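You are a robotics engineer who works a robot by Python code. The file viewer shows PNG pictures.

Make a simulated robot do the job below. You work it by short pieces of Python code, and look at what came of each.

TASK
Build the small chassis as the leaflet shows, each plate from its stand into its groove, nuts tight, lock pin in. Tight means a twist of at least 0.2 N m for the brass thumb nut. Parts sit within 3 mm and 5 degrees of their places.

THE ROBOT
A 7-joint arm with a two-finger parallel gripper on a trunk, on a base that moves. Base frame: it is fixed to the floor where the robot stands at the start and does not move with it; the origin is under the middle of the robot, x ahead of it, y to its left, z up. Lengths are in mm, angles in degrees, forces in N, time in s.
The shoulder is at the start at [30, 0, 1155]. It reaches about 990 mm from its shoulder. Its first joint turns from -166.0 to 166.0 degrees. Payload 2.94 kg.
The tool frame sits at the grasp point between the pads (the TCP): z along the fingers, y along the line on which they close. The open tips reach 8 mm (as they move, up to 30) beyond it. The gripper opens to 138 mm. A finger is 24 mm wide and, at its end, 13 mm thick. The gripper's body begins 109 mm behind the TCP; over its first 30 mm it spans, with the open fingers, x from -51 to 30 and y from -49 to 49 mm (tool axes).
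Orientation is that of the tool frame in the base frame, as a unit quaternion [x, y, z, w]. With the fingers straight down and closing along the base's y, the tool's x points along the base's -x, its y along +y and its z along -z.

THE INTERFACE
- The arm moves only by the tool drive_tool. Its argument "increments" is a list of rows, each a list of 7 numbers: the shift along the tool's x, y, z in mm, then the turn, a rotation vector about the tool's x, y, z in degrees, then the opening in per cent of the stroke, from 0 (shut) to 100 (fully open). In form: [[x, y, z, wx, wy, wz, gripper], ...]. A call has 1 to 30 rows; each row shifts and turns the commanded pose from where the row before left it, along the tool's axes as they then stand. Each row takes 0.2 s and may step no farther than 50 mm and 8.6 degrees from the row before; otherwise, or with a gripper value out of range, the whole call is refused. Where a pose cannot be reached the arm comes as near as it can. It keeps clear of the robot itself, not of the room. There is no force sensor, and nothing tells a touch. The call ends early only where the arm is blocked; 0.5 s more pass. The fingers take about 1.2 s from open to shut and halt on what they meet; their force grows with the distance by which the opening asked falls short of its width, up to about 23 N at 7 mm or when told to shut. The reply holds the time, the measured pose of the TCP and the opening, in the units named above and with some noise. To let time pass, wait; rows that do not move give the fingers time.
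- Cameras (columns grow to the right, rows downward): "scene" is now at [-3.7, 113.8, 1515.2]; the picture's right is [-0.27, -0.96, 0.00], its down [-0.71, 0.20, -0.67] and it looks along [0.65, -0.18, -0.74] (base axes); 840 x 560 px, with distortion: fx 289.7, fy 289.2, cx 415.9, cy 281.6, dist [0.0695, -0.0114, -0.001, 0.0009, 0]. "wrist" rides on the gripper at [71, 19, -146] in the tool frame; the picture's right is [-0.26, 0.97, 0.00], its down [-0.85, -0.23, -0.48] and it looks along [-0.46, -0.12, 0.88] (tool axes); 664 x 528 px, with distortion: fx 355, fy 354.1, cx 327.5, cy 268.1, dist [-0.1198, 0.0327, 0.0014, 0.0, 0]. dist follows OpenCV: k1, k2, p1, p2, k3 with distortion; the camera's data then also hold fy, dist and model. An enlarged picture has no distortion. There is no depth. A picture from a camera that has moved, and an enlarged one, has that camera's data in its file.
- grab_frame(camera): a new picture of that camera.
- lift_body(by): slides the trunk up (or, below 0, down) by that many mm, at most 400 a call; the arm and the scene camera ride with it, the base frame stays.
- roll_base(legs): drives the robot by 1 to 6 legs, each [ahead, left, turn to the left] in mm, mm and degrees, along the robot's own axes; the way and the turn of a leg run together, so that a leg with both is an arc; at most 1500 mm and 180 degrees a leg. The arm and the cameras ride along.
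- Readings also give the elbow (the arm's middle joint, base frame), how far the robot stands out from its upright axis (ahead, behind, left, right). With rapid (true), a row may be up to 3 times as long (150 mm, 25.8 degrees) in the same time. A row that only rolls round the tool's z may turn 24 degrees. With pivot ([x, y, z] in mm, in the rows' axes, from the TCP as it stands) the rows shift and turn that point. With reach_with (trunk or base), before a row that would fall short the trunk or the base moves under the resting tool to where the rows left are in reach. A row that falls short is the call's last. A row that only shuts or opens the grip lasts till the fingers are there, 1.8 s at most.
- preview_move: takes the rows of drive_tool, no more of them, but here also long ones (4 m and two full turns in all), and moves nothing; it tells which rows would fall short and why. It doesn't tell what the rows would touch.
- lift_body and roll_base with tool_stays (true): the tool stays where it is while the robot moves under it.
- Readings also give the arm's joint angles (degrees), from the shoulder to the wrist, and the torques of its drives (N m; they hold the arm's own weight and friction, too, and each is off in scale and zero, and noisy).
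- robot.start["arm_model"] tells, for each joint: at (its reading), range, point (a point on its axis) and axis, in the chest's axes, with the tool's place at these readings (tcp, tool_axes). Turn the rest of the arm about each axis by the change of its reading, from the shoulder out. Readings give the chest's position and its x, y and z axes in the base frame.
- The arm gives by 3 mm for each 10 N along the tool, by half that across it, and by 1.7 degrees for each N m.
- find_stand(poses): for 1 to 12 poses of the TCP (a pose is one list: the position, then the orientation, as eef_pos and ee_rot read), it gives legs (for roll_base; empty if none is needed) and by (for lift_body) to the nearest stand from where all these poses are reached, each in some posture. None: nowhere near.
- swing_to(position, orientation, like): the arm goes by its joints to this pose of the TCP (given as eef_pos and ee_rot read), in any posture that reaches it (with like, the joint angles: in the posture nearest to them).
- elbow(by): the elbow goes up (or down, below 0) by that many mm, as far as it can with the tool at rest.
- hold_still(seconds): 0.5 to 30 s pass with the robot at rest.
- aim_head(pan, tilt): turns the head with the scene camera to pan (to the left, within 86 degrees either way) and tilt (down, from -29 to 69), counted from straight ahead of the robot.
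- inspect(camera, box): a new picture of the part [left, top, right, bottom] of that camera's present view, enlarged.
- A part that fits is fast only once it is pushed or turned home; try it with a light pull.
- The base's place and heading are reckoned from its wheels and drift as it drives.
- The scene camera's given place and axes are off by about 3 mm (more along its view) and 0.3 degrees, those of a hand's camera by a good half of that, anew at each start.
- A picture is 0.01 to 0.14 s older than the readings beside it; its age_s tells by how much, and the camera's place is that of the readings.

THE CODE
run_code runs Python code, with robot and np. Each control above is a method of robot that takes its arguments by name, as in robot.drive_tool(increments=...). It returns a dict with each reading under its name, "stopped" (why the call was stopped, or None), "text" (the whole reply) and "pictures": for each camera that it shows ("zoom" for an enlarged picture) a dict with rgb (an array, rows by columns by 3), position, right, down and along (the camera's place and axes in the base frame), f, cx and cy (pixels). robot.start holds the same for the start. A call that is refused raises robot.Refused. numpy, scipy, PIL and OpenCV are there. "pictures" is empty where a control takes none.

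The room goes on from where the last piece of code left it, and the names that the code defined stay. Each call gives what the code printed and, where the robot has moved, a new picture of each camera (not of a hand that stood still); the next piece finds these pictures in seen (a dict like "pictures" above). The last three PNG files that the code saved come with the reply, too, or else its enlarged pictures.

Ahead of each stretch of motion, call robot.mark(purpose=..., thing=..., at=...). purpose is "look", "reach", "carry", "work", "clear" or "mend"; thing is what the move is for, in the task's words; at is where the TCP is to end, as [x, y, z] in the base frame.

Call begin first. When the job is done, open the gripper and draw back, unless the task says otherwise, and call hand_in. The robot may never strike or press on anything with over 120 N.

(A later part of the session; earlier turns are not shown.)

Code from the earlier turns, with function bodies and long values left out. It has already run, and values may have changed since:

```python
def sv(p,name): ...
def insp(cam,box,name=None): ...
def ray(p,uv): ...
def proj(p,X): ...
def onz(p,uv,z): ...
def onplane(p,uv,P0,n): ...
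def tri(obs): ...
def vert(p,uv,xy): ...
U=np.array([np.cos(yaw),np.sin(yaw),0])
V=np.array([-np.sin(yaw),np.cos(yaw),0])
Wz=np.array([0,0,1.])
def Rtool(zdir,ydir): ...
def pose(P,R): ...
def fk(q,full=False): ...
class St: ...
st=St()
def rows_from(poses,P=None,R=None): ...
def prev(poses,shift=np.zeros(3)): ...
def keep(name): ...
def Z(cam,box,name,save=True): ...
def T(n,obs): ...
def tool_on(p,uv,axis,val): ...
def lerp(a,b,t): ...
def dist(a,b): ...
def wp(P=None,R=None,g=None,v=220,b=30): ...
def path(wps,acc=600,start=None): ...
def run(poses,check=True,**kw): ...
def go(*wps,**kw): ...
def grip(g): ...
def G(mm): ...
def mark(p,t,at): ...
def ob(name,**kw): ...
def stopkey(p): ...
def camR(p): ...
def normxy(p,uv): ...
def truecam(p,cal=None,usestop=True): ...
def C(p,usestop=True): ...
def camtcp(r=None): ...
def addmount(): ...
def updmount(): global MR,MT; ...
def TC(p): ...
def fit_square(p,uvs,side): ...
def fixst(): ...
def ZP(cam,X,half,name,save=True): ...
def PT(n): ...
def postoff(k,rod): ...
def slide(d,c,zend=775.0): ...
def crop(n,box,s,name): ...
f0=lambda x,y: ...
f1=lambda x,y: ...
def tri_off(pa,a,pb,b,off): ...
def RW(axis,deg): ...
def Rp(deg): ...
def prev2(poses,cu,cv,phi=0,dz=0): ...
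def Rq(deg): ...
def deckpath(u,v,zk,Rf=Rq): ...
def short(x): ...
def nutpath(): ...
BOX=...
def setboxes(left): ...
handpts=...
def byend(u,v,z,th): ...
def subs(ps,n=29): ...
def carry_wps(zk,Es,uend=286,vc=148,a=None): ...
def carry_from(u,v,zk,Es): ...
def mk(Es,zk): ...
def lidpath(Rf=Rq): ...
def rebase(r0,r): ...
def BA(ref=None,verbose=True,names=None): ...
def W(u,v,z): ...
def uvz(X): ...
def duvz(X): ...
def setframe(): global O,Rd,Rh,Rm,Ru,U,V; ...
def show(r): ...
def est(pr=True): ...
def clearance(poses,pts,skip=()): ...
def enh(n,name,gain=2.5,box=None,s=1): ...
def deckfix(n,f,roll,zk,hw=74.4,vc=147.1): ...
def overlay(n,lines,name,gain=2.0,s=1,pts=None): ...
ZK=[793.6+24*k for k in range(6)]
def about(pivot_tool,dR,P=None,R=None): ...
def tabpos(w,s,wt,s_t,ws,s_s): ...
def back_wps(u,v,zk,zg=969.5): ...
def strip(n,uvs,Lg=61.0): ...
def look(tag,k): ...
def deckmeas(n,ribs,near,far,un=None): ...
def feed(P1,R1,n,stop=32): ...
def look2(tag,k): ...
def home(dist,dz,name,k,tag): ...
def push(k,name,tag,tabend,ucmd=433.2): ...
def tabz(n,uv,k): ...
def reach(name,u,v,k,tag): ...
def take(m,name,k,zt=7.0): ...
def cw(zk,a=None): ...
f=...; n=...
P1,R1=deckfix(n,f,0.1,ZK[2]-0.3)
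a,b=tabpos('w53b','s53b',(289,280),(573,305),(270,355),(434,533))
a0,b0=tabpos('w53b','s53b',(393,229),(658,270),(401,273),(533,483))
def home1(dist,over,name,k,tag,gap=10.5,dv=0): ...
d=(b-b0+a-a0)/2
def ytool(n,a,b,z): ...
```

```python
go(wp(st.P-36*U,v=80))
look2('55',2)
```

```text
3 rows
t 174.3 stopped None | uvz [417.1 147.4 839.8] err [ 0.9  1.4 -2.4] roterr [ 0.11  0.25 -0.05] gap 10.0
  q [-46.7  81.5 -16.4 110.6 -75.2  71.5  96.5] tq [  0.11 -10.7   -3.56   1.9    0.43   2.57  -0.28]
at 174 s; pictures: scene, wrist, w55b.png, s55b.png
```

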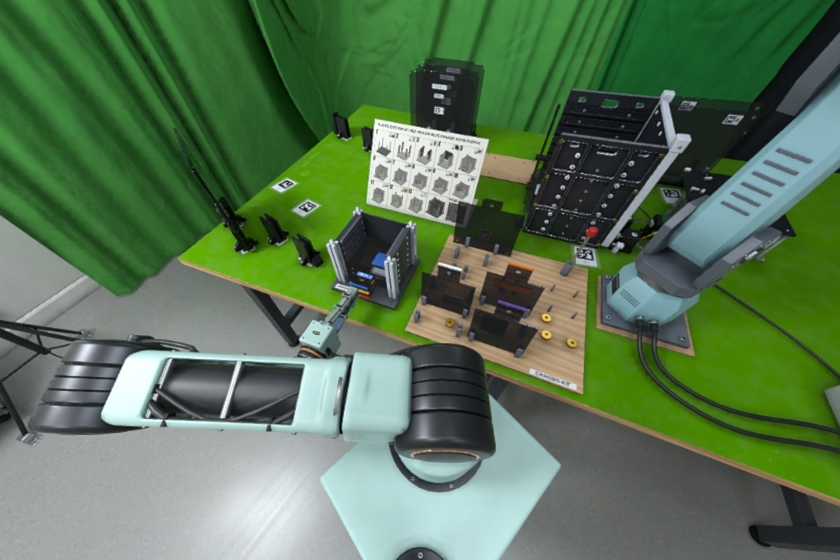

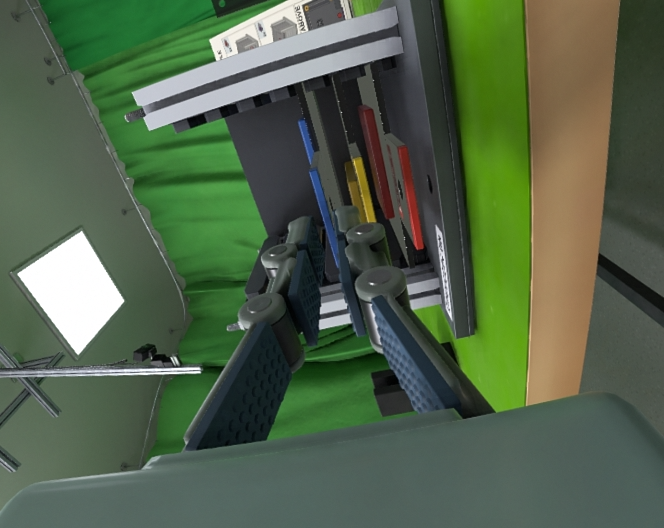

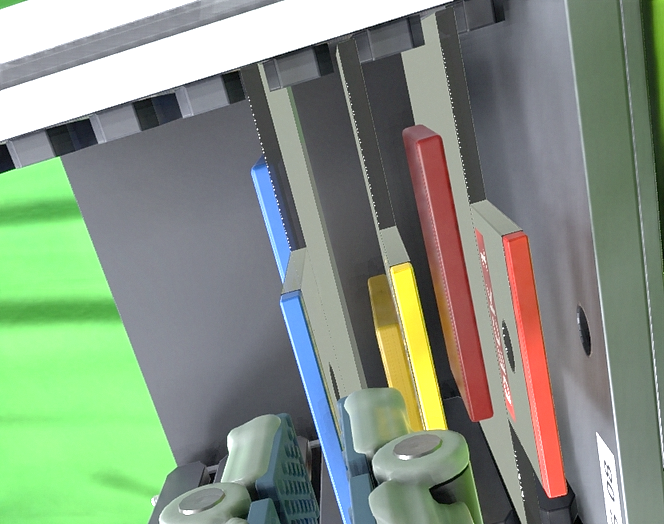

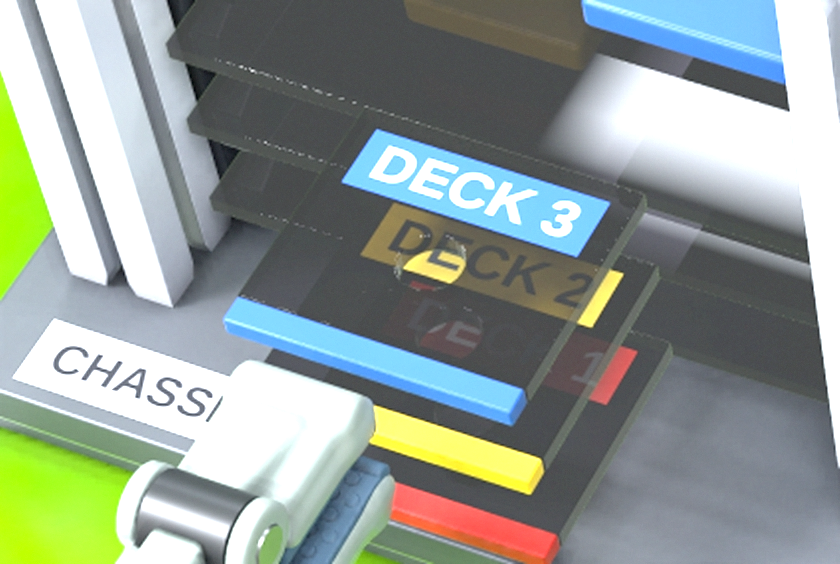

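```python
BOX['tabs']=([460,116,780],[500,178,ZK[2]+1])
def reach(name,u,v,k,tag):
    mark('reach',name+' plate',W(u,v,971))
    ps=path(back_wps(u,v,ZK[k-1],973)); print(len(ps),clearance(ps[2:-3],handpts)); run(ps)
    est(); addmount(); updmount(); Z('wrist',[280,175,380,320],'w%sc'%tag); fixst()
reach('orange',591,-261,3,'56')
```

```text
21 {'oranget': (39.3, 15), 'whitet': (43.9, 12)}
t 179.0 stopped None | uvz [ 589.2 -263.9  968.9] err [-1.8 -2.9 -4.1] roterr [ 0.27  0.39 -0.3 ] gap 23.5
  q [  42.    28.5  -38.4  112.8   24.1   47.1 -120.1] tq [ 0.29 -9.79 -2.61 -5.36  0.16  0.01 -0.26]
  offsets cam [-1.  -1.8 -3.5] eef [-1.8 -2.9 -4.1] fk [-0.6 -3.2 -4.3]
at 179 s; pictures: scene, wrist, w56c.png
```

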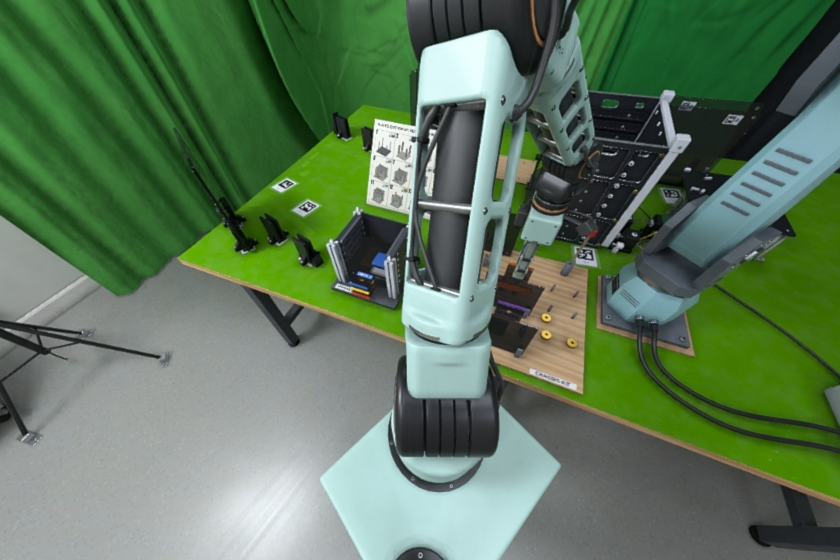

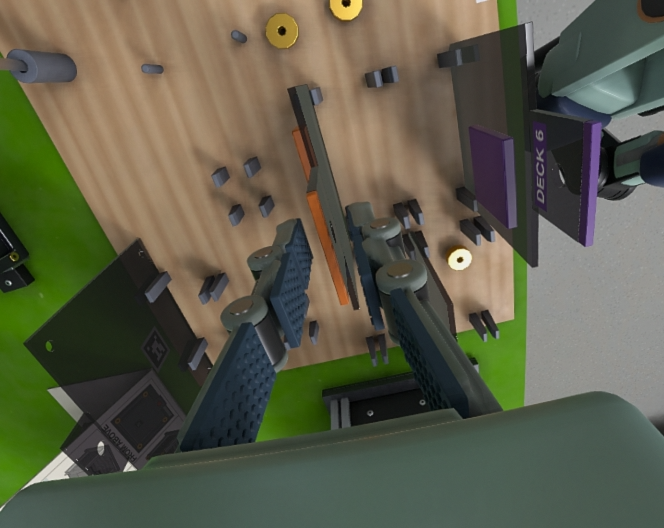

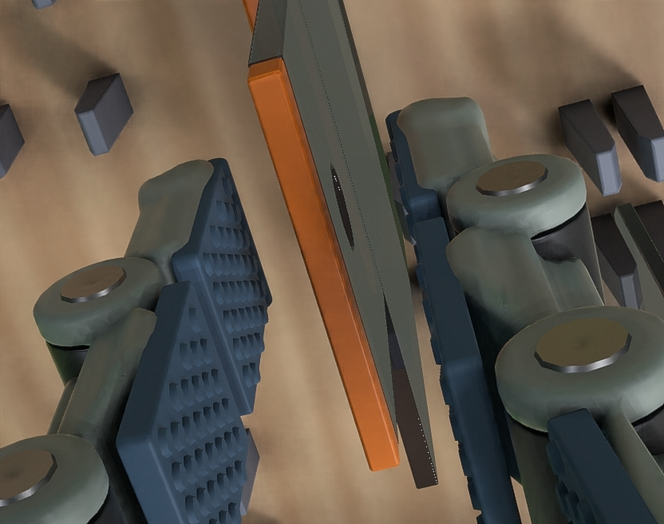

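```python
keep('v56'); Z('wrist',[0,230,230,500],'w56e',False); fixst()
m=strip('w56c',[(248,80),(284,70),(371,472),(400,465)],60.2)
setboxes(['white','purple'])
def cw(zk,a=None):
    a=uvz(st.P) if a is None else a
    Es=[(475,90,1006,25,50),(456,150,max(915,zk+65),58,60),(470,147.5,zk+14,90,10)]
    P,R=about([0,0,15],RW(V,-2.0)@RW(Wz,0.4)@RW(U,-0.3),W(287,146.5,zk+2.8),Rq(90))
    return [wp(W(a[0],a[1],1010),v=120,b=10),wp(W(a[0],a[1],1200),v=220,b=45)]+[wp(*byend(*E),b=b) for *E,b in Es]+[wp(P,R,v=80)]
take(m,'orange',3); look('57',3)
```

```text
strip centre [-1.49  0.1   4.67] yaw -0.07
t 180.0 stopped None | uvz [ 590.6 -261.1  970.9] err [ 0.  -1.3 -4.4] roterr [ 0.26  0.23 -0.3 ] gap 4.5
  q [  41.5   28.1  -38.5  112.9   23.7   47.3 -119.6] tq [ 0.51 -9.28 -2.51 -5.59  0.15  0.06 -0.19]
25 {'chassis': (7.5, 24), 'tabs': (29.5, 24), 'whitet': (31.8, 10)} {}
t 186.3 stopped None | uvz [287.5 145.6 864.4] err [ 0.5 -0.8 -3.5] roterr [ 0.48  0.32 -0.2 ] gap 4.5
  q [-53.9  76.1  -4.3 108.7 -64.1  85.8  92.7] tq [  0.26 -11.98  -2.3    1.83   0.17   3.05  -0.22]
  offsets cam [-1.2  1.2 -2.6] eef [ 0.5 -0.8 -3.5] fk [-0.2 -0.1 -1.9]
at 186 s; pictures: scene, wrist, w57a.png, s57a.png
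```

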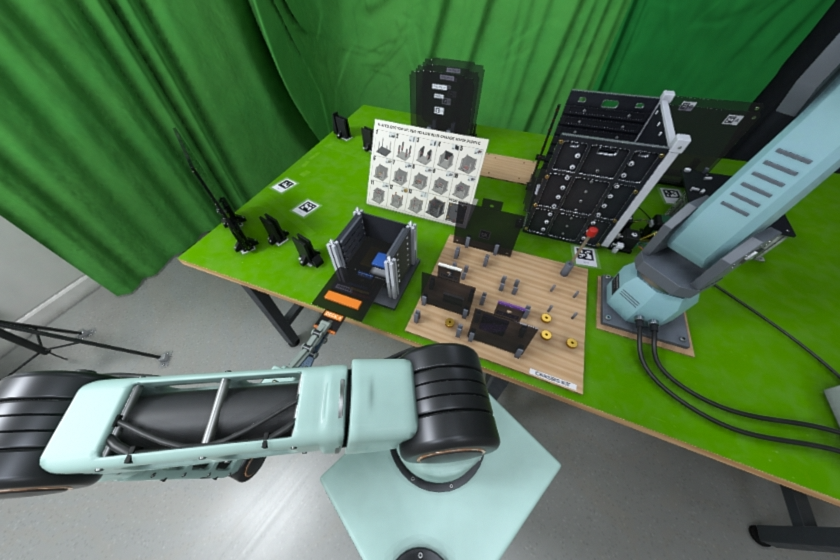

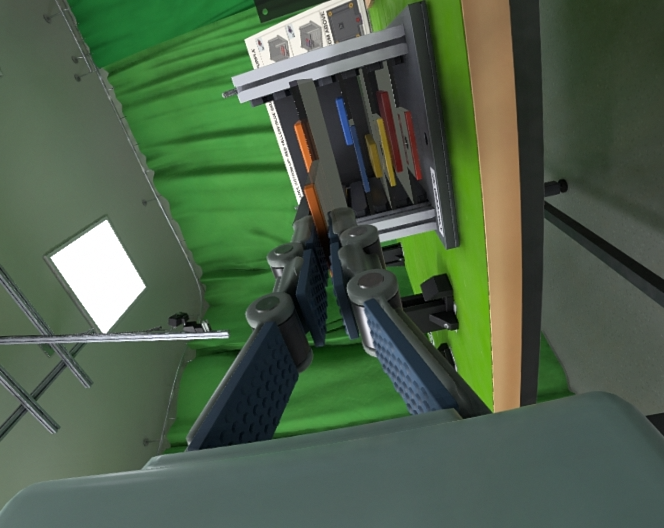

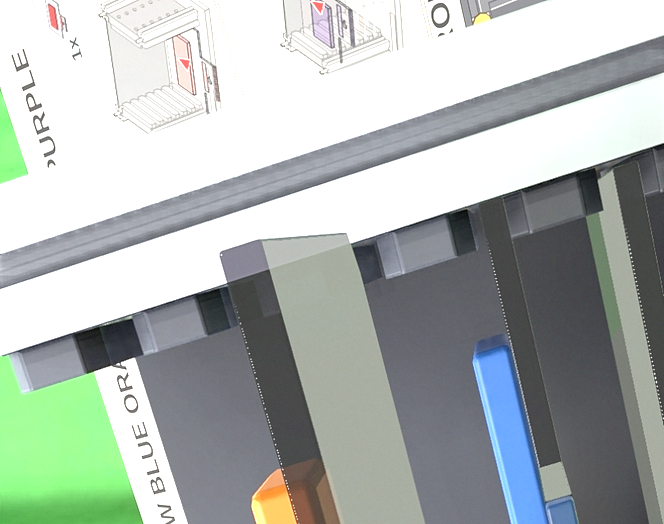

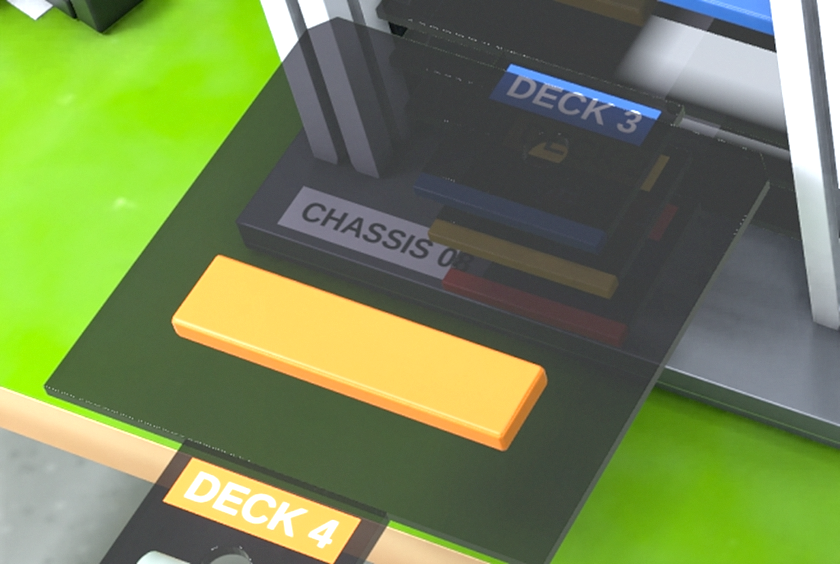

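```python
n,f=deckmeas('w57a',[((405,273),3,-1),((458,256),2,1),((531,233),2,-1),((208,335),4,1),((156,352),5,-1),((85,374),5,1)],(261,240),(346,233),uvz(est(False))[0]+61.5)
print([uvz(onz(C('s57a',False),uv,z)).round(1) for uv,z in [((44,388),n[2]+4),((308,28),f[2]+4),((768,182),f[2]+4)]])
P1,R1=deckfix(n,f,0.15,ZK[3]-0.3)
assert np.linalg.norm(P1-st.P)<6
feed(P1,R1,n); look2('58',3)
```

```text
rib corr [ 0.   -0.74 -0.13] spread [0.   0.14 0.54]
near [348.2  70.7 863.7] far [480.9  70.2 864.1]
[array([348.6, 218.9, 867.7]), array([483. , 218.9, 868.1]), array([480.7,  69.9, 868.1])]
pitch 0.21 yaw -0.24 roll 0.15 shift [-0.3  1.7 -0.3]
12 rows
t 189.1 stopped None | uvz [424.4 147.2 864. ] err [ 2.5 -1.  -3.6] roterr [ 0.12  0.2  -0.49] gap 4.5
  q [-44.8  78.4 -15.9 113.1 -77.7  73.9  96.8] tq [  0.21 -11.66  -3.87   1.71   0.49   3.19  -0.28]
  offsets cam [ 0.9  0.2 -1.6] eef [ 2.5 -1.  -3.6] fk [ 2.1 -0.1 -1.6]
at 189 s; pictures: scene, wrist, w58b.png, s58b.png
```

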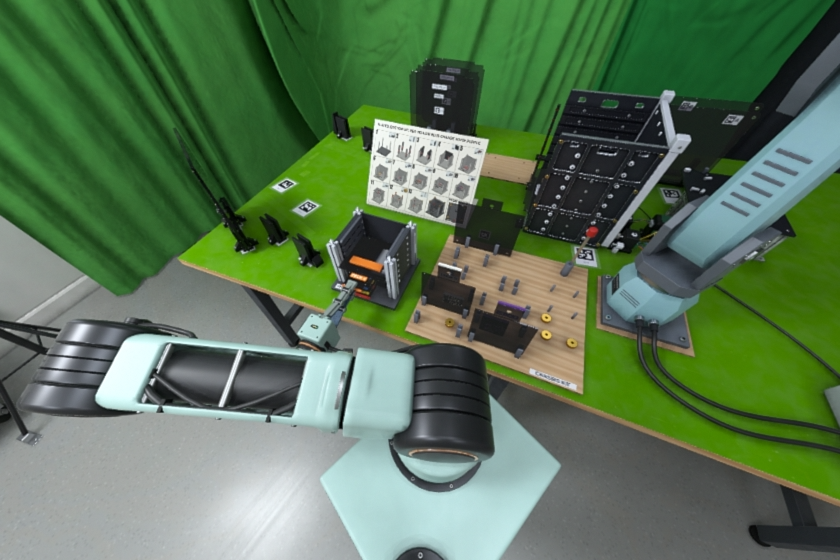

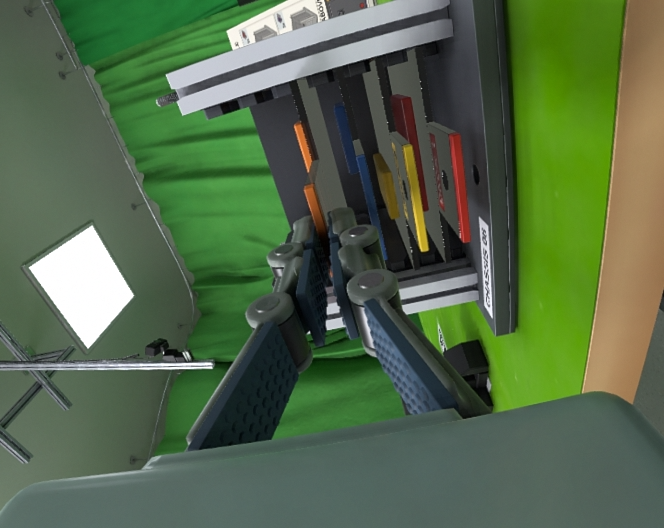

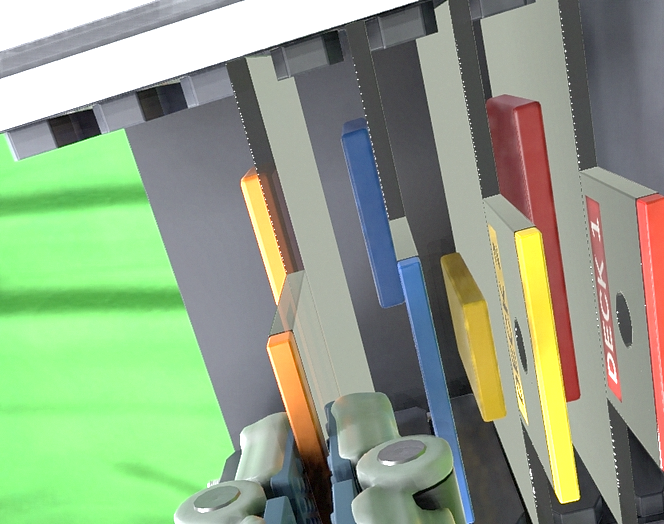

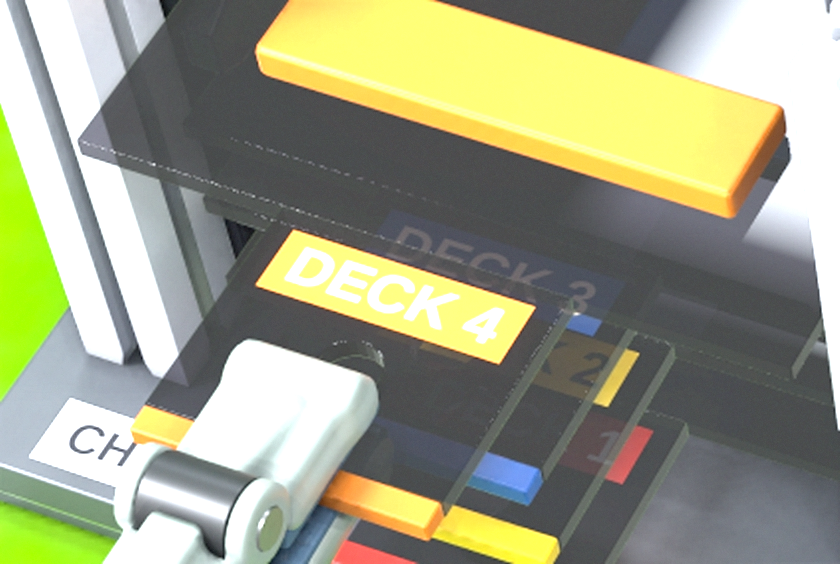

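```python
a,b=tabpos('w58b','s58b',(286,275),(572,300),(267,348),(432,532))
a0,b0=tabpos('w58b','s58b',(483,200),(674,345),(515,234),(548,562))
d=(b-b0+a-a0)/2; print(d)
home1(-d[0]+0.5,d[2]-48,'orange',3,'59',dv=0.3)
```

```text
tab base [484.6 116.4 868.9] tab end [429.1 116.3 868.5]
tab base [515.4 117.1 819.1] tab end [459.7 115.6 819.7]
[-30.656  -0.016  49.294]
5 rows
t 190.5 stopped None | uvz [453.5 148.3 864.1] err [ 0.5 -0.1 -2.9] roterr [ 0.31  0.07 -0.39] gap 4.5
  q [-42.4  78.3 -18.4 113.7 -81.4  70.7  97.9] tq [  0.78 -10.83  -4.16   1.55   0.41   2.59  -0.38]
t 191.0 stopped None | uvz [453.5 148.3 864.3] err [ 0.5 -0.1 -2.7] roterr [ 0.41 -0.17 -0.5 ] gap 9.5
  q [-42.4  78.3 -18.4 113.7 -81.4  70.7  97.9] tq [  0.39 -11.37  -3.79   1.92   0.3    2.09  -0.29]
  offsets cam [-1.   0.6 -1. ] eef [ 0.5 -0.1 -2.7] fk [ 0.6 -0.5 -1.1]
at 191 s; pictures: scene, wrist, w59d.png, w59b.png, s59b.png
```

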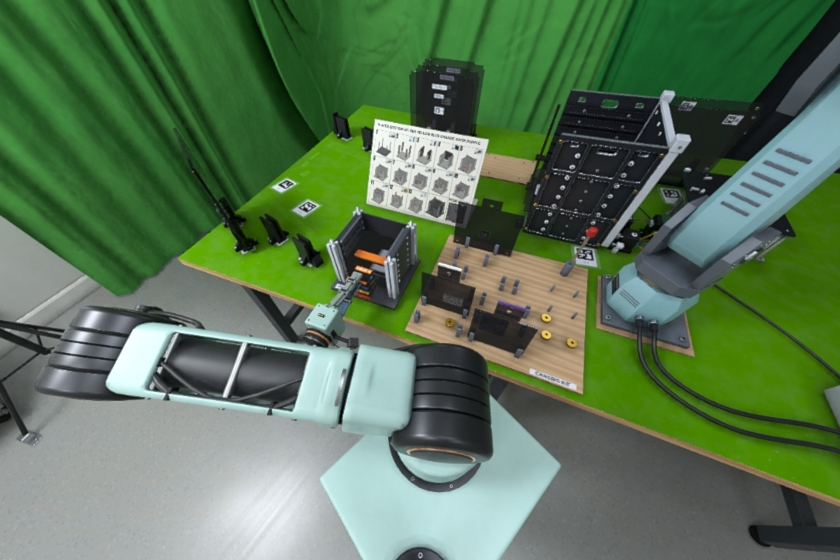

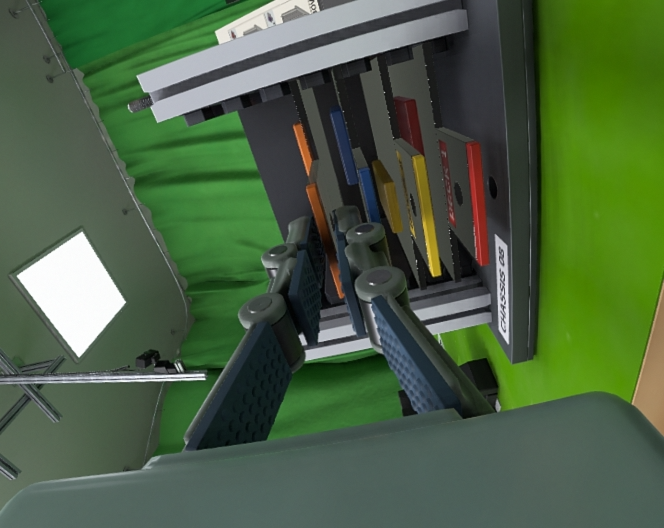

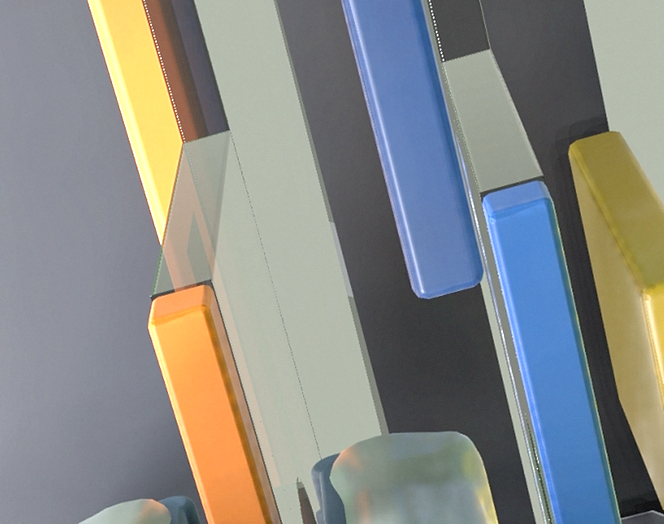

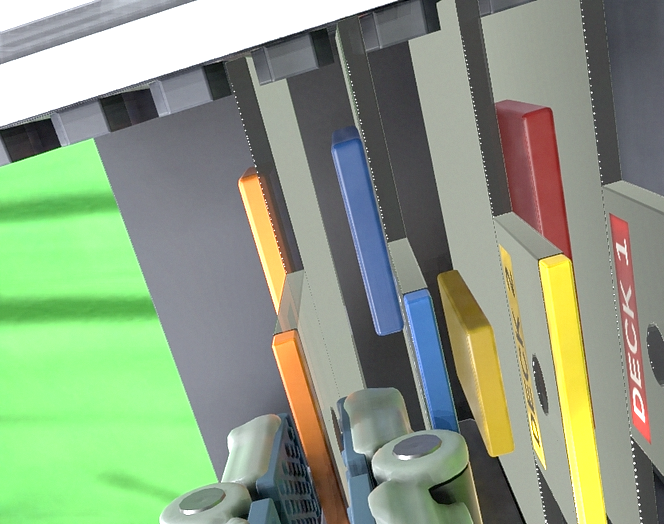

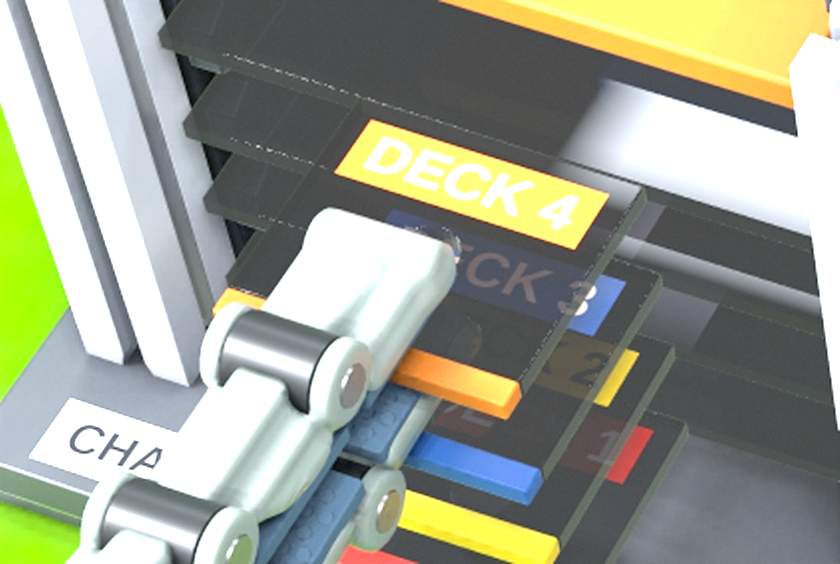

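```python
X=tabz('s59b',(646,188),3); tabz('s59b',(662,274),2); tabz('s59b',(675,346),1); tabz('s59b',(688,422),0)
y=ytool('w59d',(148,328),(217,309),8); print(y)
assert abs(X[0]-515.6)<1.3 and y[1]<1.2
go(wp(st.P-36*U,v=80)); ZP('scene',W(480,147,ZK[3]),27,'s60b',False); fixst(); enh('s60b','s60b.png',2)
BOX['tabs']=([460,116,780],[500,178,ZK[3]+1])
reach('white',525.5,-99,4,'61')
```

```text
deck 4 tab base [515.8 116.8 865.8]
deck 3 tab base [514.8 116.1 841.8]
deck 2 tab base [516.1 116.9 817.8]
deck 1 tab base [515.8 116.8 793.8]
[30.78  0.56  8.  ]
3 rows
t 192.0 stopped None | uvz [418.  148.5 864.9] err [ 0.9  0.  -2.1] roterr [ 0.37  0.01 -0.33] gap 10.0
  q [-45.3  77.3 -15.5 113.8 -77.4  73.2  96.6] tq [  0.19 -10.73  -3.45   1.42   0.41   2.57  -0.21]
17 {'whitet': (39.6, 11)}
t 195.9 stopped None | uvz [523.5 -98.  969.3] err [-2.   1.  -3.7] roterr [ 0.09  0.08 -0.3 ] gap 24.1
  q [ 23.1  18.1 -29.8 125.   14.   40.  -88.8] tq [-0.18 -8.19 -1.39 -4.82  0.05  0.   -0.14]
  offsets cam [-2.1  0.6 -4. ] eef [-2.   1.  -3.7] fk [-1.7  1.7 -4.7]
at 196 s; pictures: scene, wrist, s60b.png, w61c.png
```

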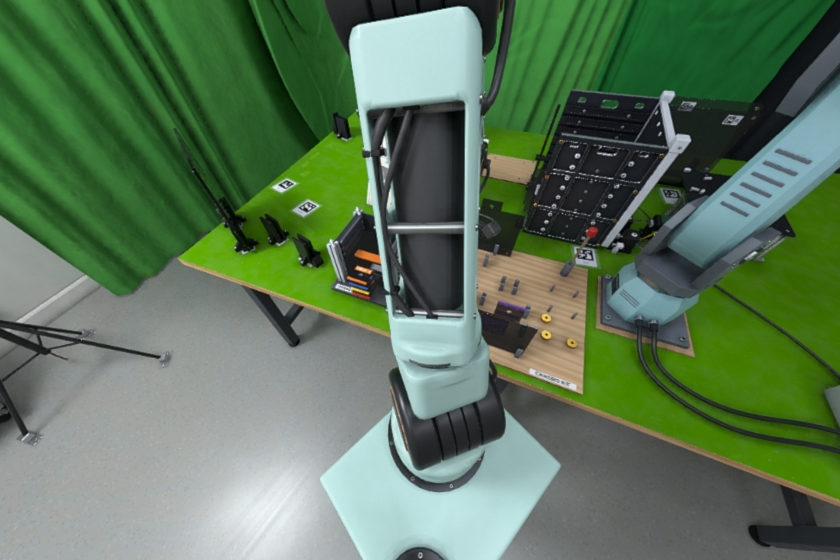

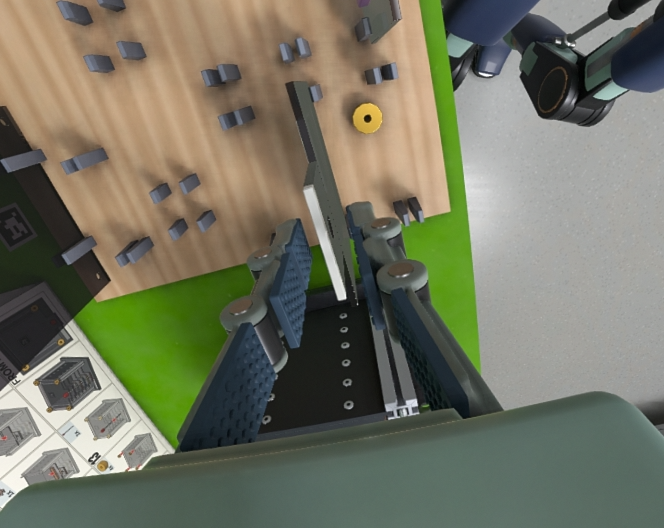

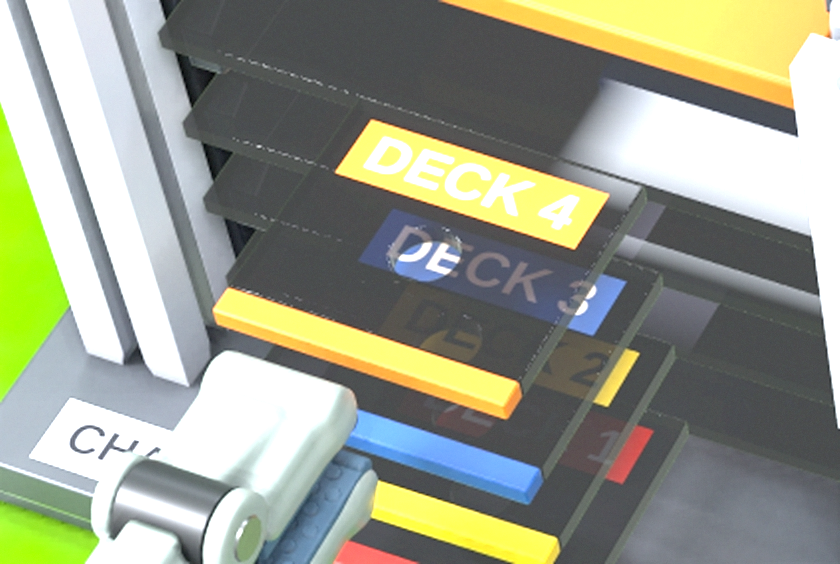

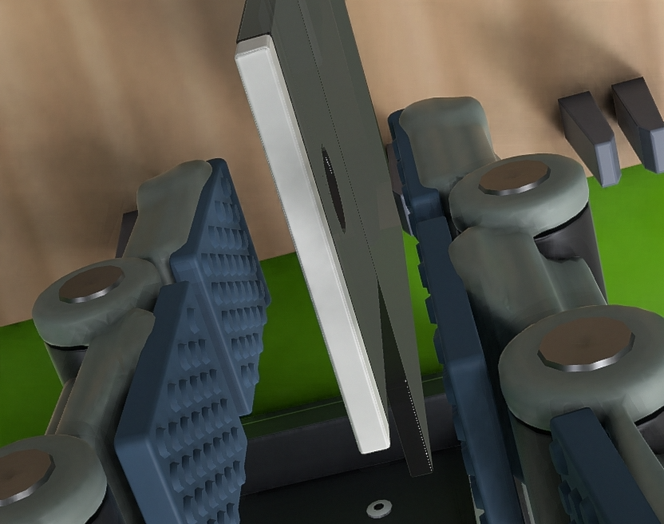

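```python
keep('v61'); fixst()
m=strip('w61c',[(234,57),(272,47),(360,455),(390,448)],60.2)
setboxes(['purple'])
take(m,'white',4); look('62',4)
```

```text
strip centre [ 1.55 -0.68  4.86] yaw -0.05
t 196.5 stopped None | uvz [ 524.6 -100.9  971.5] err [-1.3 -0.1 -3.6] roterr [ 0.09  0.08 -0.3 ] gap 4.3
  q [ 23.3  17.8 -30.  124.9  13.7  40.3 -88.9] tq [ 0.57 -8.   -1.44 -5.35  0.18  0.12 -0.23]
21 {'chassis': (7.5, 20), 'tabs': (29.5, 20)} {}
t 201.8 stopped None | uvz [286.6 147.9 889.7] err [-0.4  1.5 -2.2] roterr [ 0.53  0.15 -0.36] gap 4.3
  q [-53.2  71.9  -3.8 112.  -64.7  86.9  92.1] tq [  0.36 -11.89  -2.48   1.19   0.25   3.14  -0.29]
  offsets cam [ 0.3  1.4 -0. ] eef [-0.4  1.5 -2.2] fk [-1.3  0.2 -0.4]
at 202 s; pictures: scene, wrist, w62a.png, s62a.png
```

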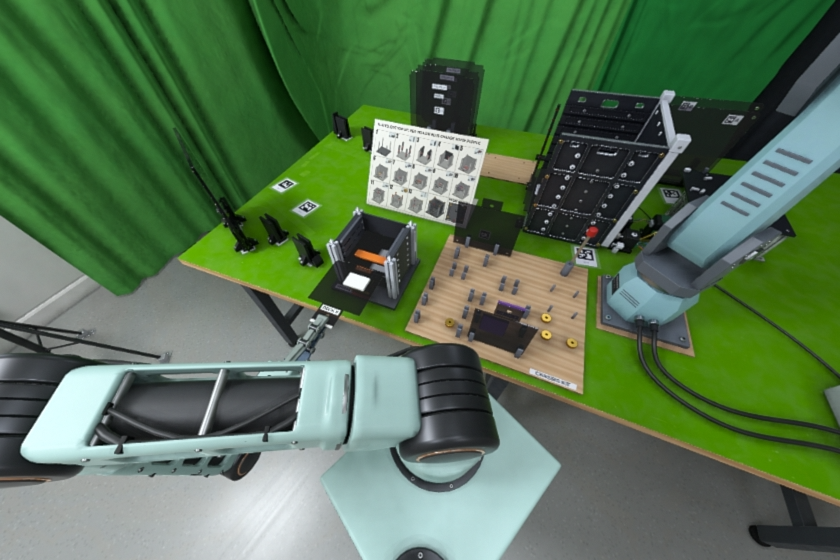

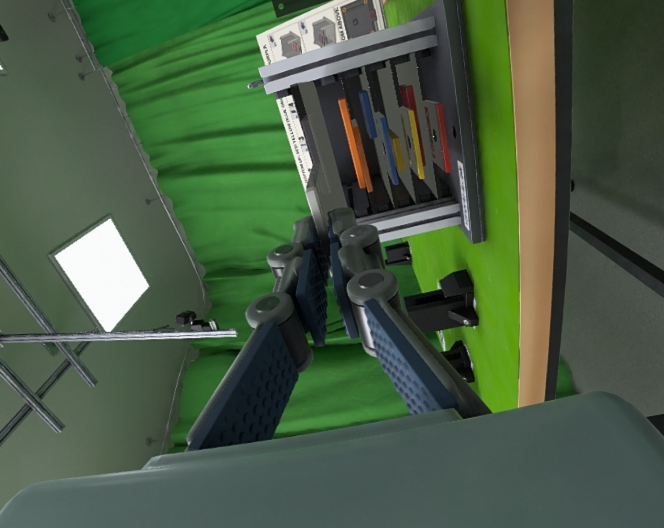

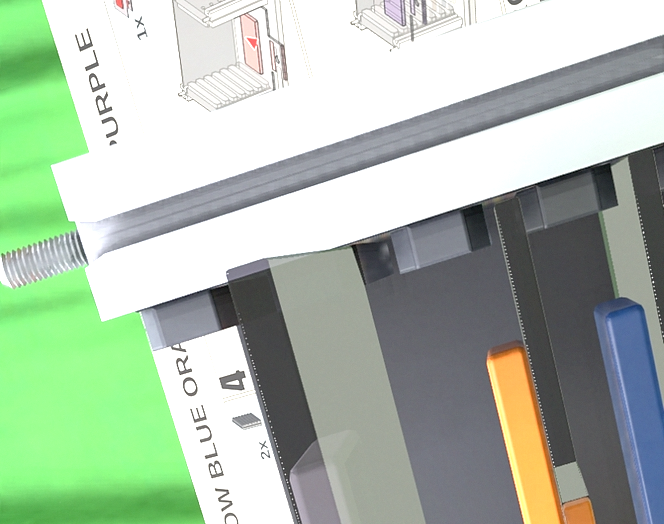

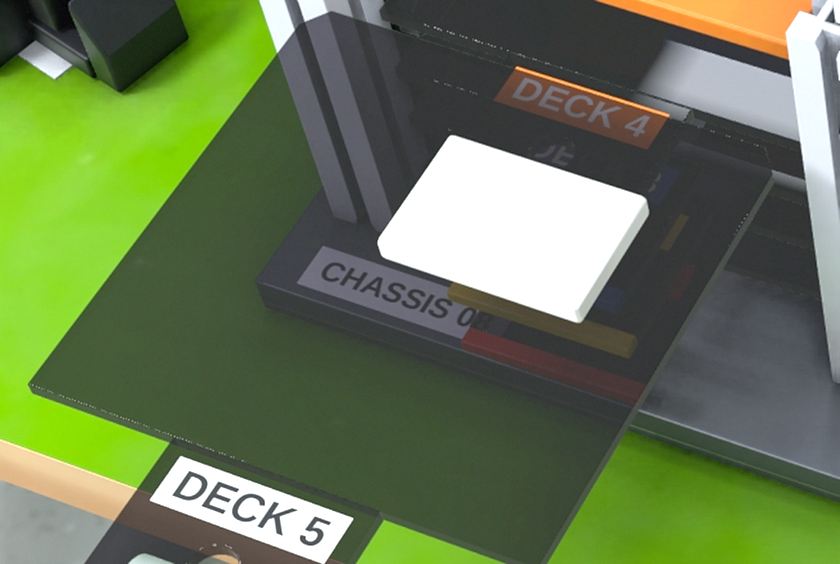

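```python
n,f=deckmeas('w62a',[((419,268),4,-1),((472,251),3,1),((546,228),3,-1),((601,210),2,1),((222,329),5,1)],(268,259),(353,247),uvz(est(False))[0]+61.5)
print([uvz(onz(C('s62a',False),uv,z)).round(1) for uv,z in [((28,385),n[2]+4),((303,24),f[2]+4),((772,174),f[2]+4)]])
P1,R1=deckfix(n,f,0.2,ZK[4]-0.3)
assert np.linalg.norm(P1-st.P)<6
feed(P1,R1,n); look2('63',4)
```

```text
rib corr [ 0.   -0.16  0.24] spread [0.   0.06 0.39]
near [348.   73.1 889.9] far [480.7  72.7 890.3]
[array([349.5, 221.4, 893.9]), array([483.5, 220.7, 894.3]), array([482.6,  72.9, 894.3])]
pitch 0.17 yaw -0.15 roll 0.20 shift [-0.2 -0.6 -2.7]
13 rows
t 204.9 stopped None | uvz [423.4 146.6 886.2] err [ 1.2  0.8 -3. ] roterr [ 0.33  0.06 -0.36] gap 4.3
  q [-43.3  74.3 -14.6 116.4 -79.5  76.   96.9] tq [ -0.02 -11.    -3.69   1.62   0.53   2.93  -0.38]
  offsets cam [ 1.   1.3 -1.8] eef [ 1.2  0.8 -3. ] fk [ 1.3  0.  -1.7]
at 205 s; pictures: scene, wrist, w63b.png, s63b.png
```

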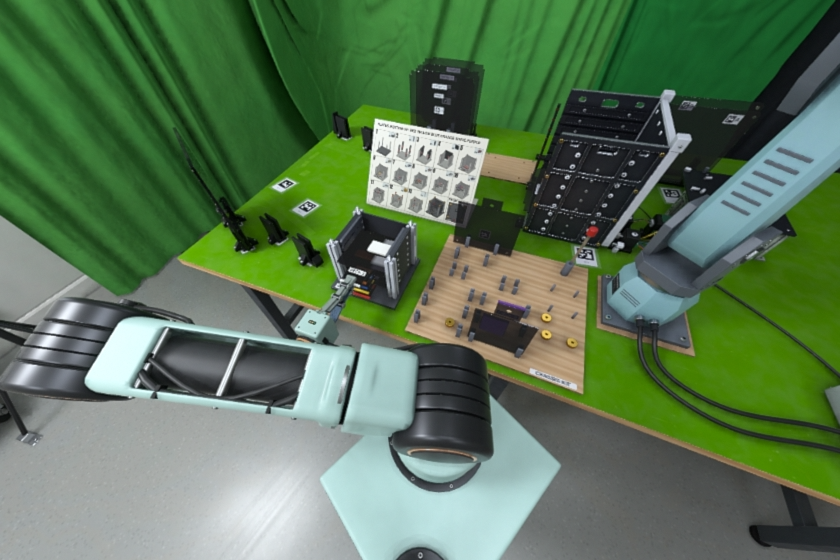

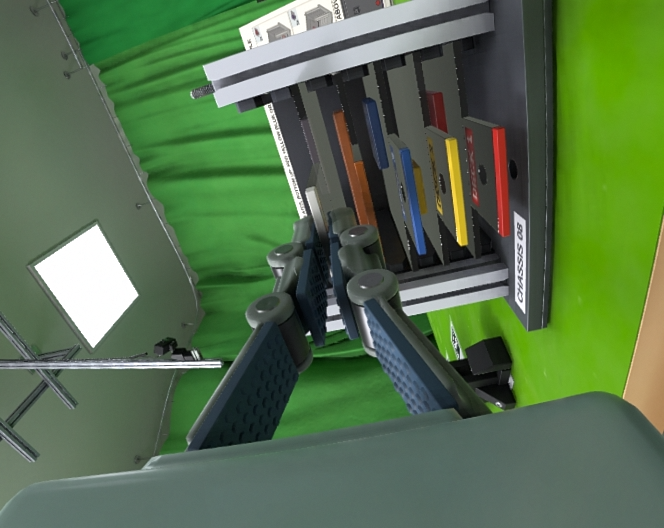

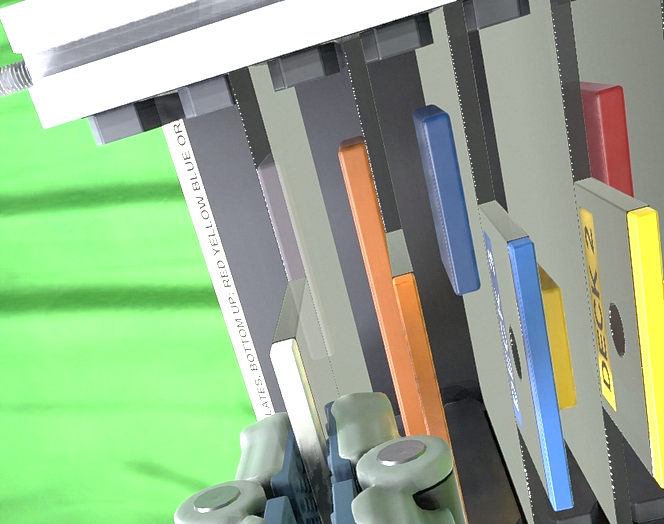

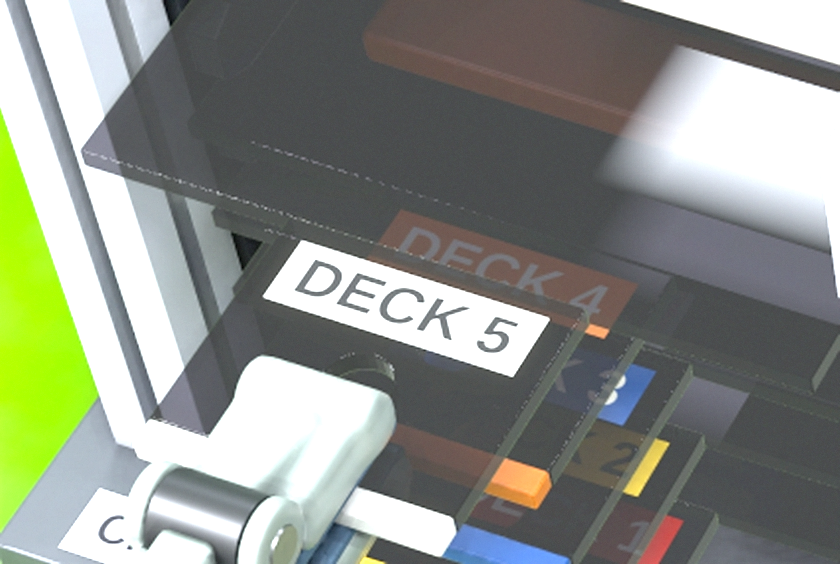

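```python
a,b=tabpos('w63b','s63b',(290,282),(589,312),(271,357),(443,548))
a0,b0=tabpos('w63b','s63b',(478,205),(692,365),(392,283),(539,500))
d=((a-a0-[0.9,0,24])+(b-b0))/2; print(d)
home1(-d[0]+0.5,d[2]-24,'white',4,'64',dv=0.2)
```

```text
tab base [485.3 116.3 890.1] tab end [429.3 116.3 889.7]
tab base [514.  116.  842.5] tab end [459.1 116.5 866.8]
[-29.731   0.076  23.239]
5 rows
t 206.3 stopped None | uvz [452.5 146.2 888.5] err [ 0.1  0.2 -2.2] roterr [ 0.18 -0.17 -0.25] gap 4.3
  q [-40.9  73.7 -17.2 117.5 -83.7  72.7  97.9] tq [  0.67 -10.97  -3.82   2.05   0.62   2.44  -0.39]
t 206.8 stopped None | uvz [452.7 146.  888.7] err [ 0.3 -0.  -2. ] roterr [ 0.24 -0.11 -0.19] gap 9.9
  q [-40.9  73.7 -17.2 117.5 -83.7  72.7  98. ] tq [  0.6  -11.26  -3.61   1.48   0.43   2.25  -0.28]
  offsets cam [ 1.   0.6 -2.3] eef [ 0.3 -0.  -2. ] fk [ 1.1 -0.7 -1.4]
at 207 s; pictures: scene, wrist, w64d.png, w64b.png, s64b.png
```

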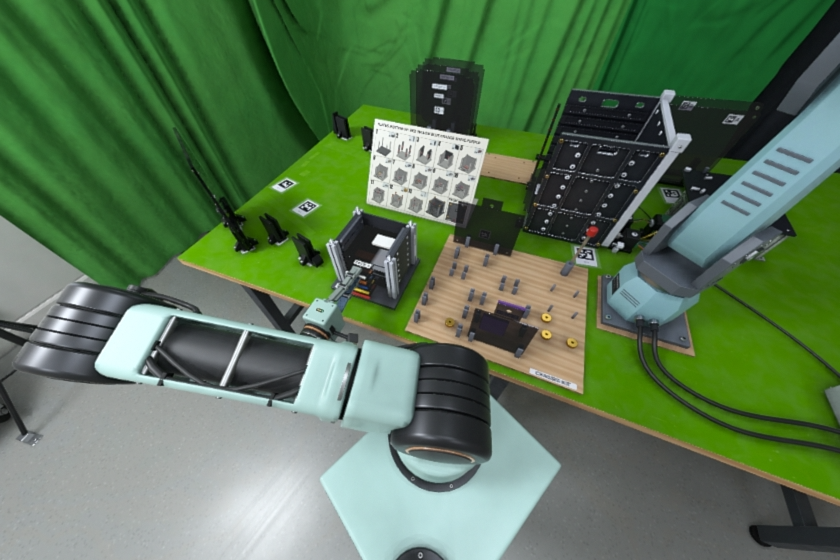

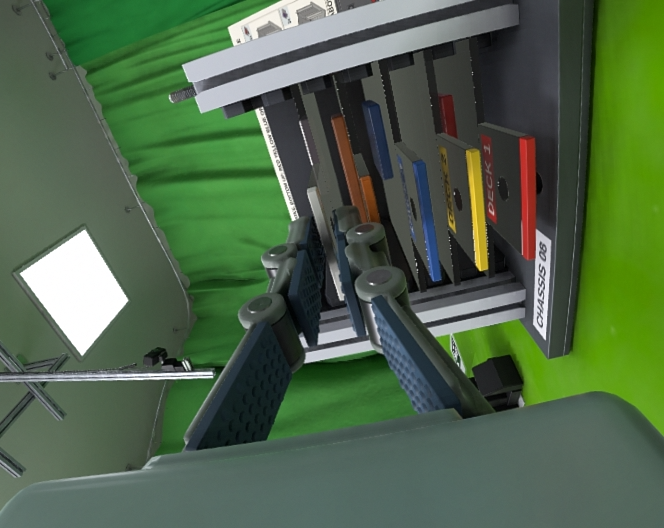

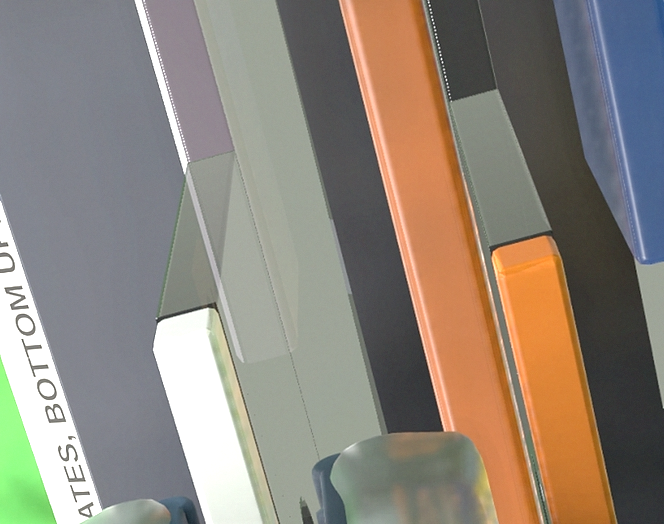

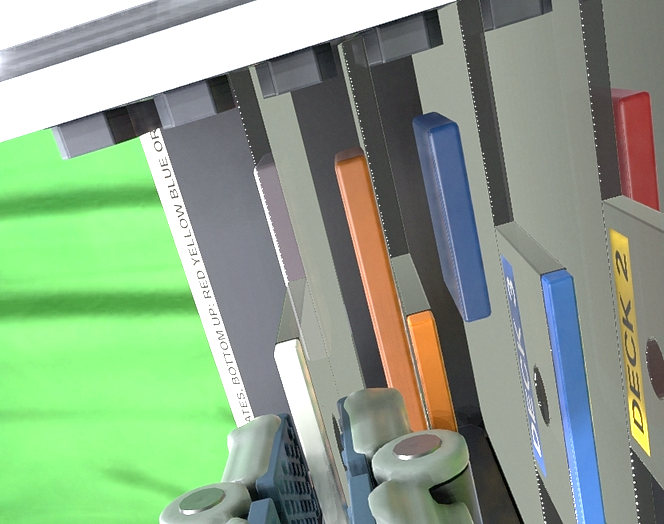

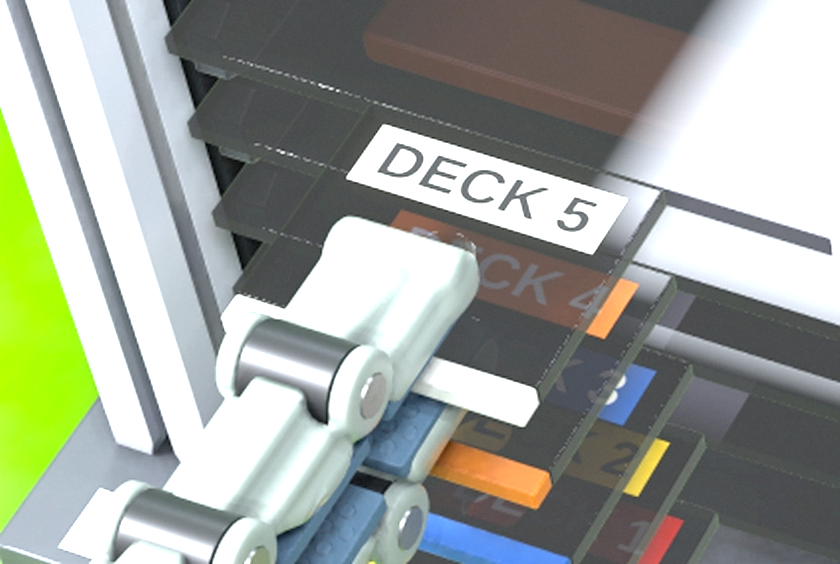

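```python
X=tabz('s64b',(665,190),4); X3=tabz('s64b',(677,277),3); tabz('s64b',(692,366),2); tabz('s64b',(705,437),1)
y=ytool('w64d',(153,351),(220,331),8); print(y)
assert abs(X[0]-X3[0])<1.3 and y[1]<1.2
go(wp(st.P-36*U,v=80)); ZP('scene',W(480,147,ZK[4]),27,'s65b',False); fixst(); enh('s65b','s65b.png',2)
BOX['tabs']=([460,116,780],[500,178,ZK[4]+1])
reach('purple',464.5,-261.5,5,'66')
```

```text
deck 5 tab base [516.4 116.5 889.8]
deck 4 tab base [515.9 116.8 865.8]
deck 3 tab base [514.3 115.9 841.8]
deck 2 tab base [515.8 116.9 817.8]
[29.19  0.32  8.  ]
3 rows
t 208.3 stopped None | uvz [417.  145.2 888.2] err [ 0.6 -0.9 -2.5] roterr [ 0.18 -0.17 -0.25] gap 9.9
  q [-43.8  72.9 -14.3 117.5 -79.5  75.1  96.7] tq [  0.34 -10.76  -3.44   1.57   0.38   2.46  -0.21]
21 {'purplet': (35.6, 15)}
t 213.0 stopped None | uvz [ 463.7 -262.4  969.7] err [-0.8 -0.9 -3.3] roterr [ 0.25  0.06 -0.14] gap 23.7
  q [  18.7   16.7  -63.6  136.3   24.7   38.9 -127.3] tq [-0.16 -4.7  -2.2  -4.71  0.05  0.09 -0.13]
  offsets cam [-1.8 -0.3 -3.8] eef [-0.8 -0.9 -3.3] fk [-1.2  0.  -2.9]
at 213 s; pictures: scene, wrist, s65b.png, w66c.png
```

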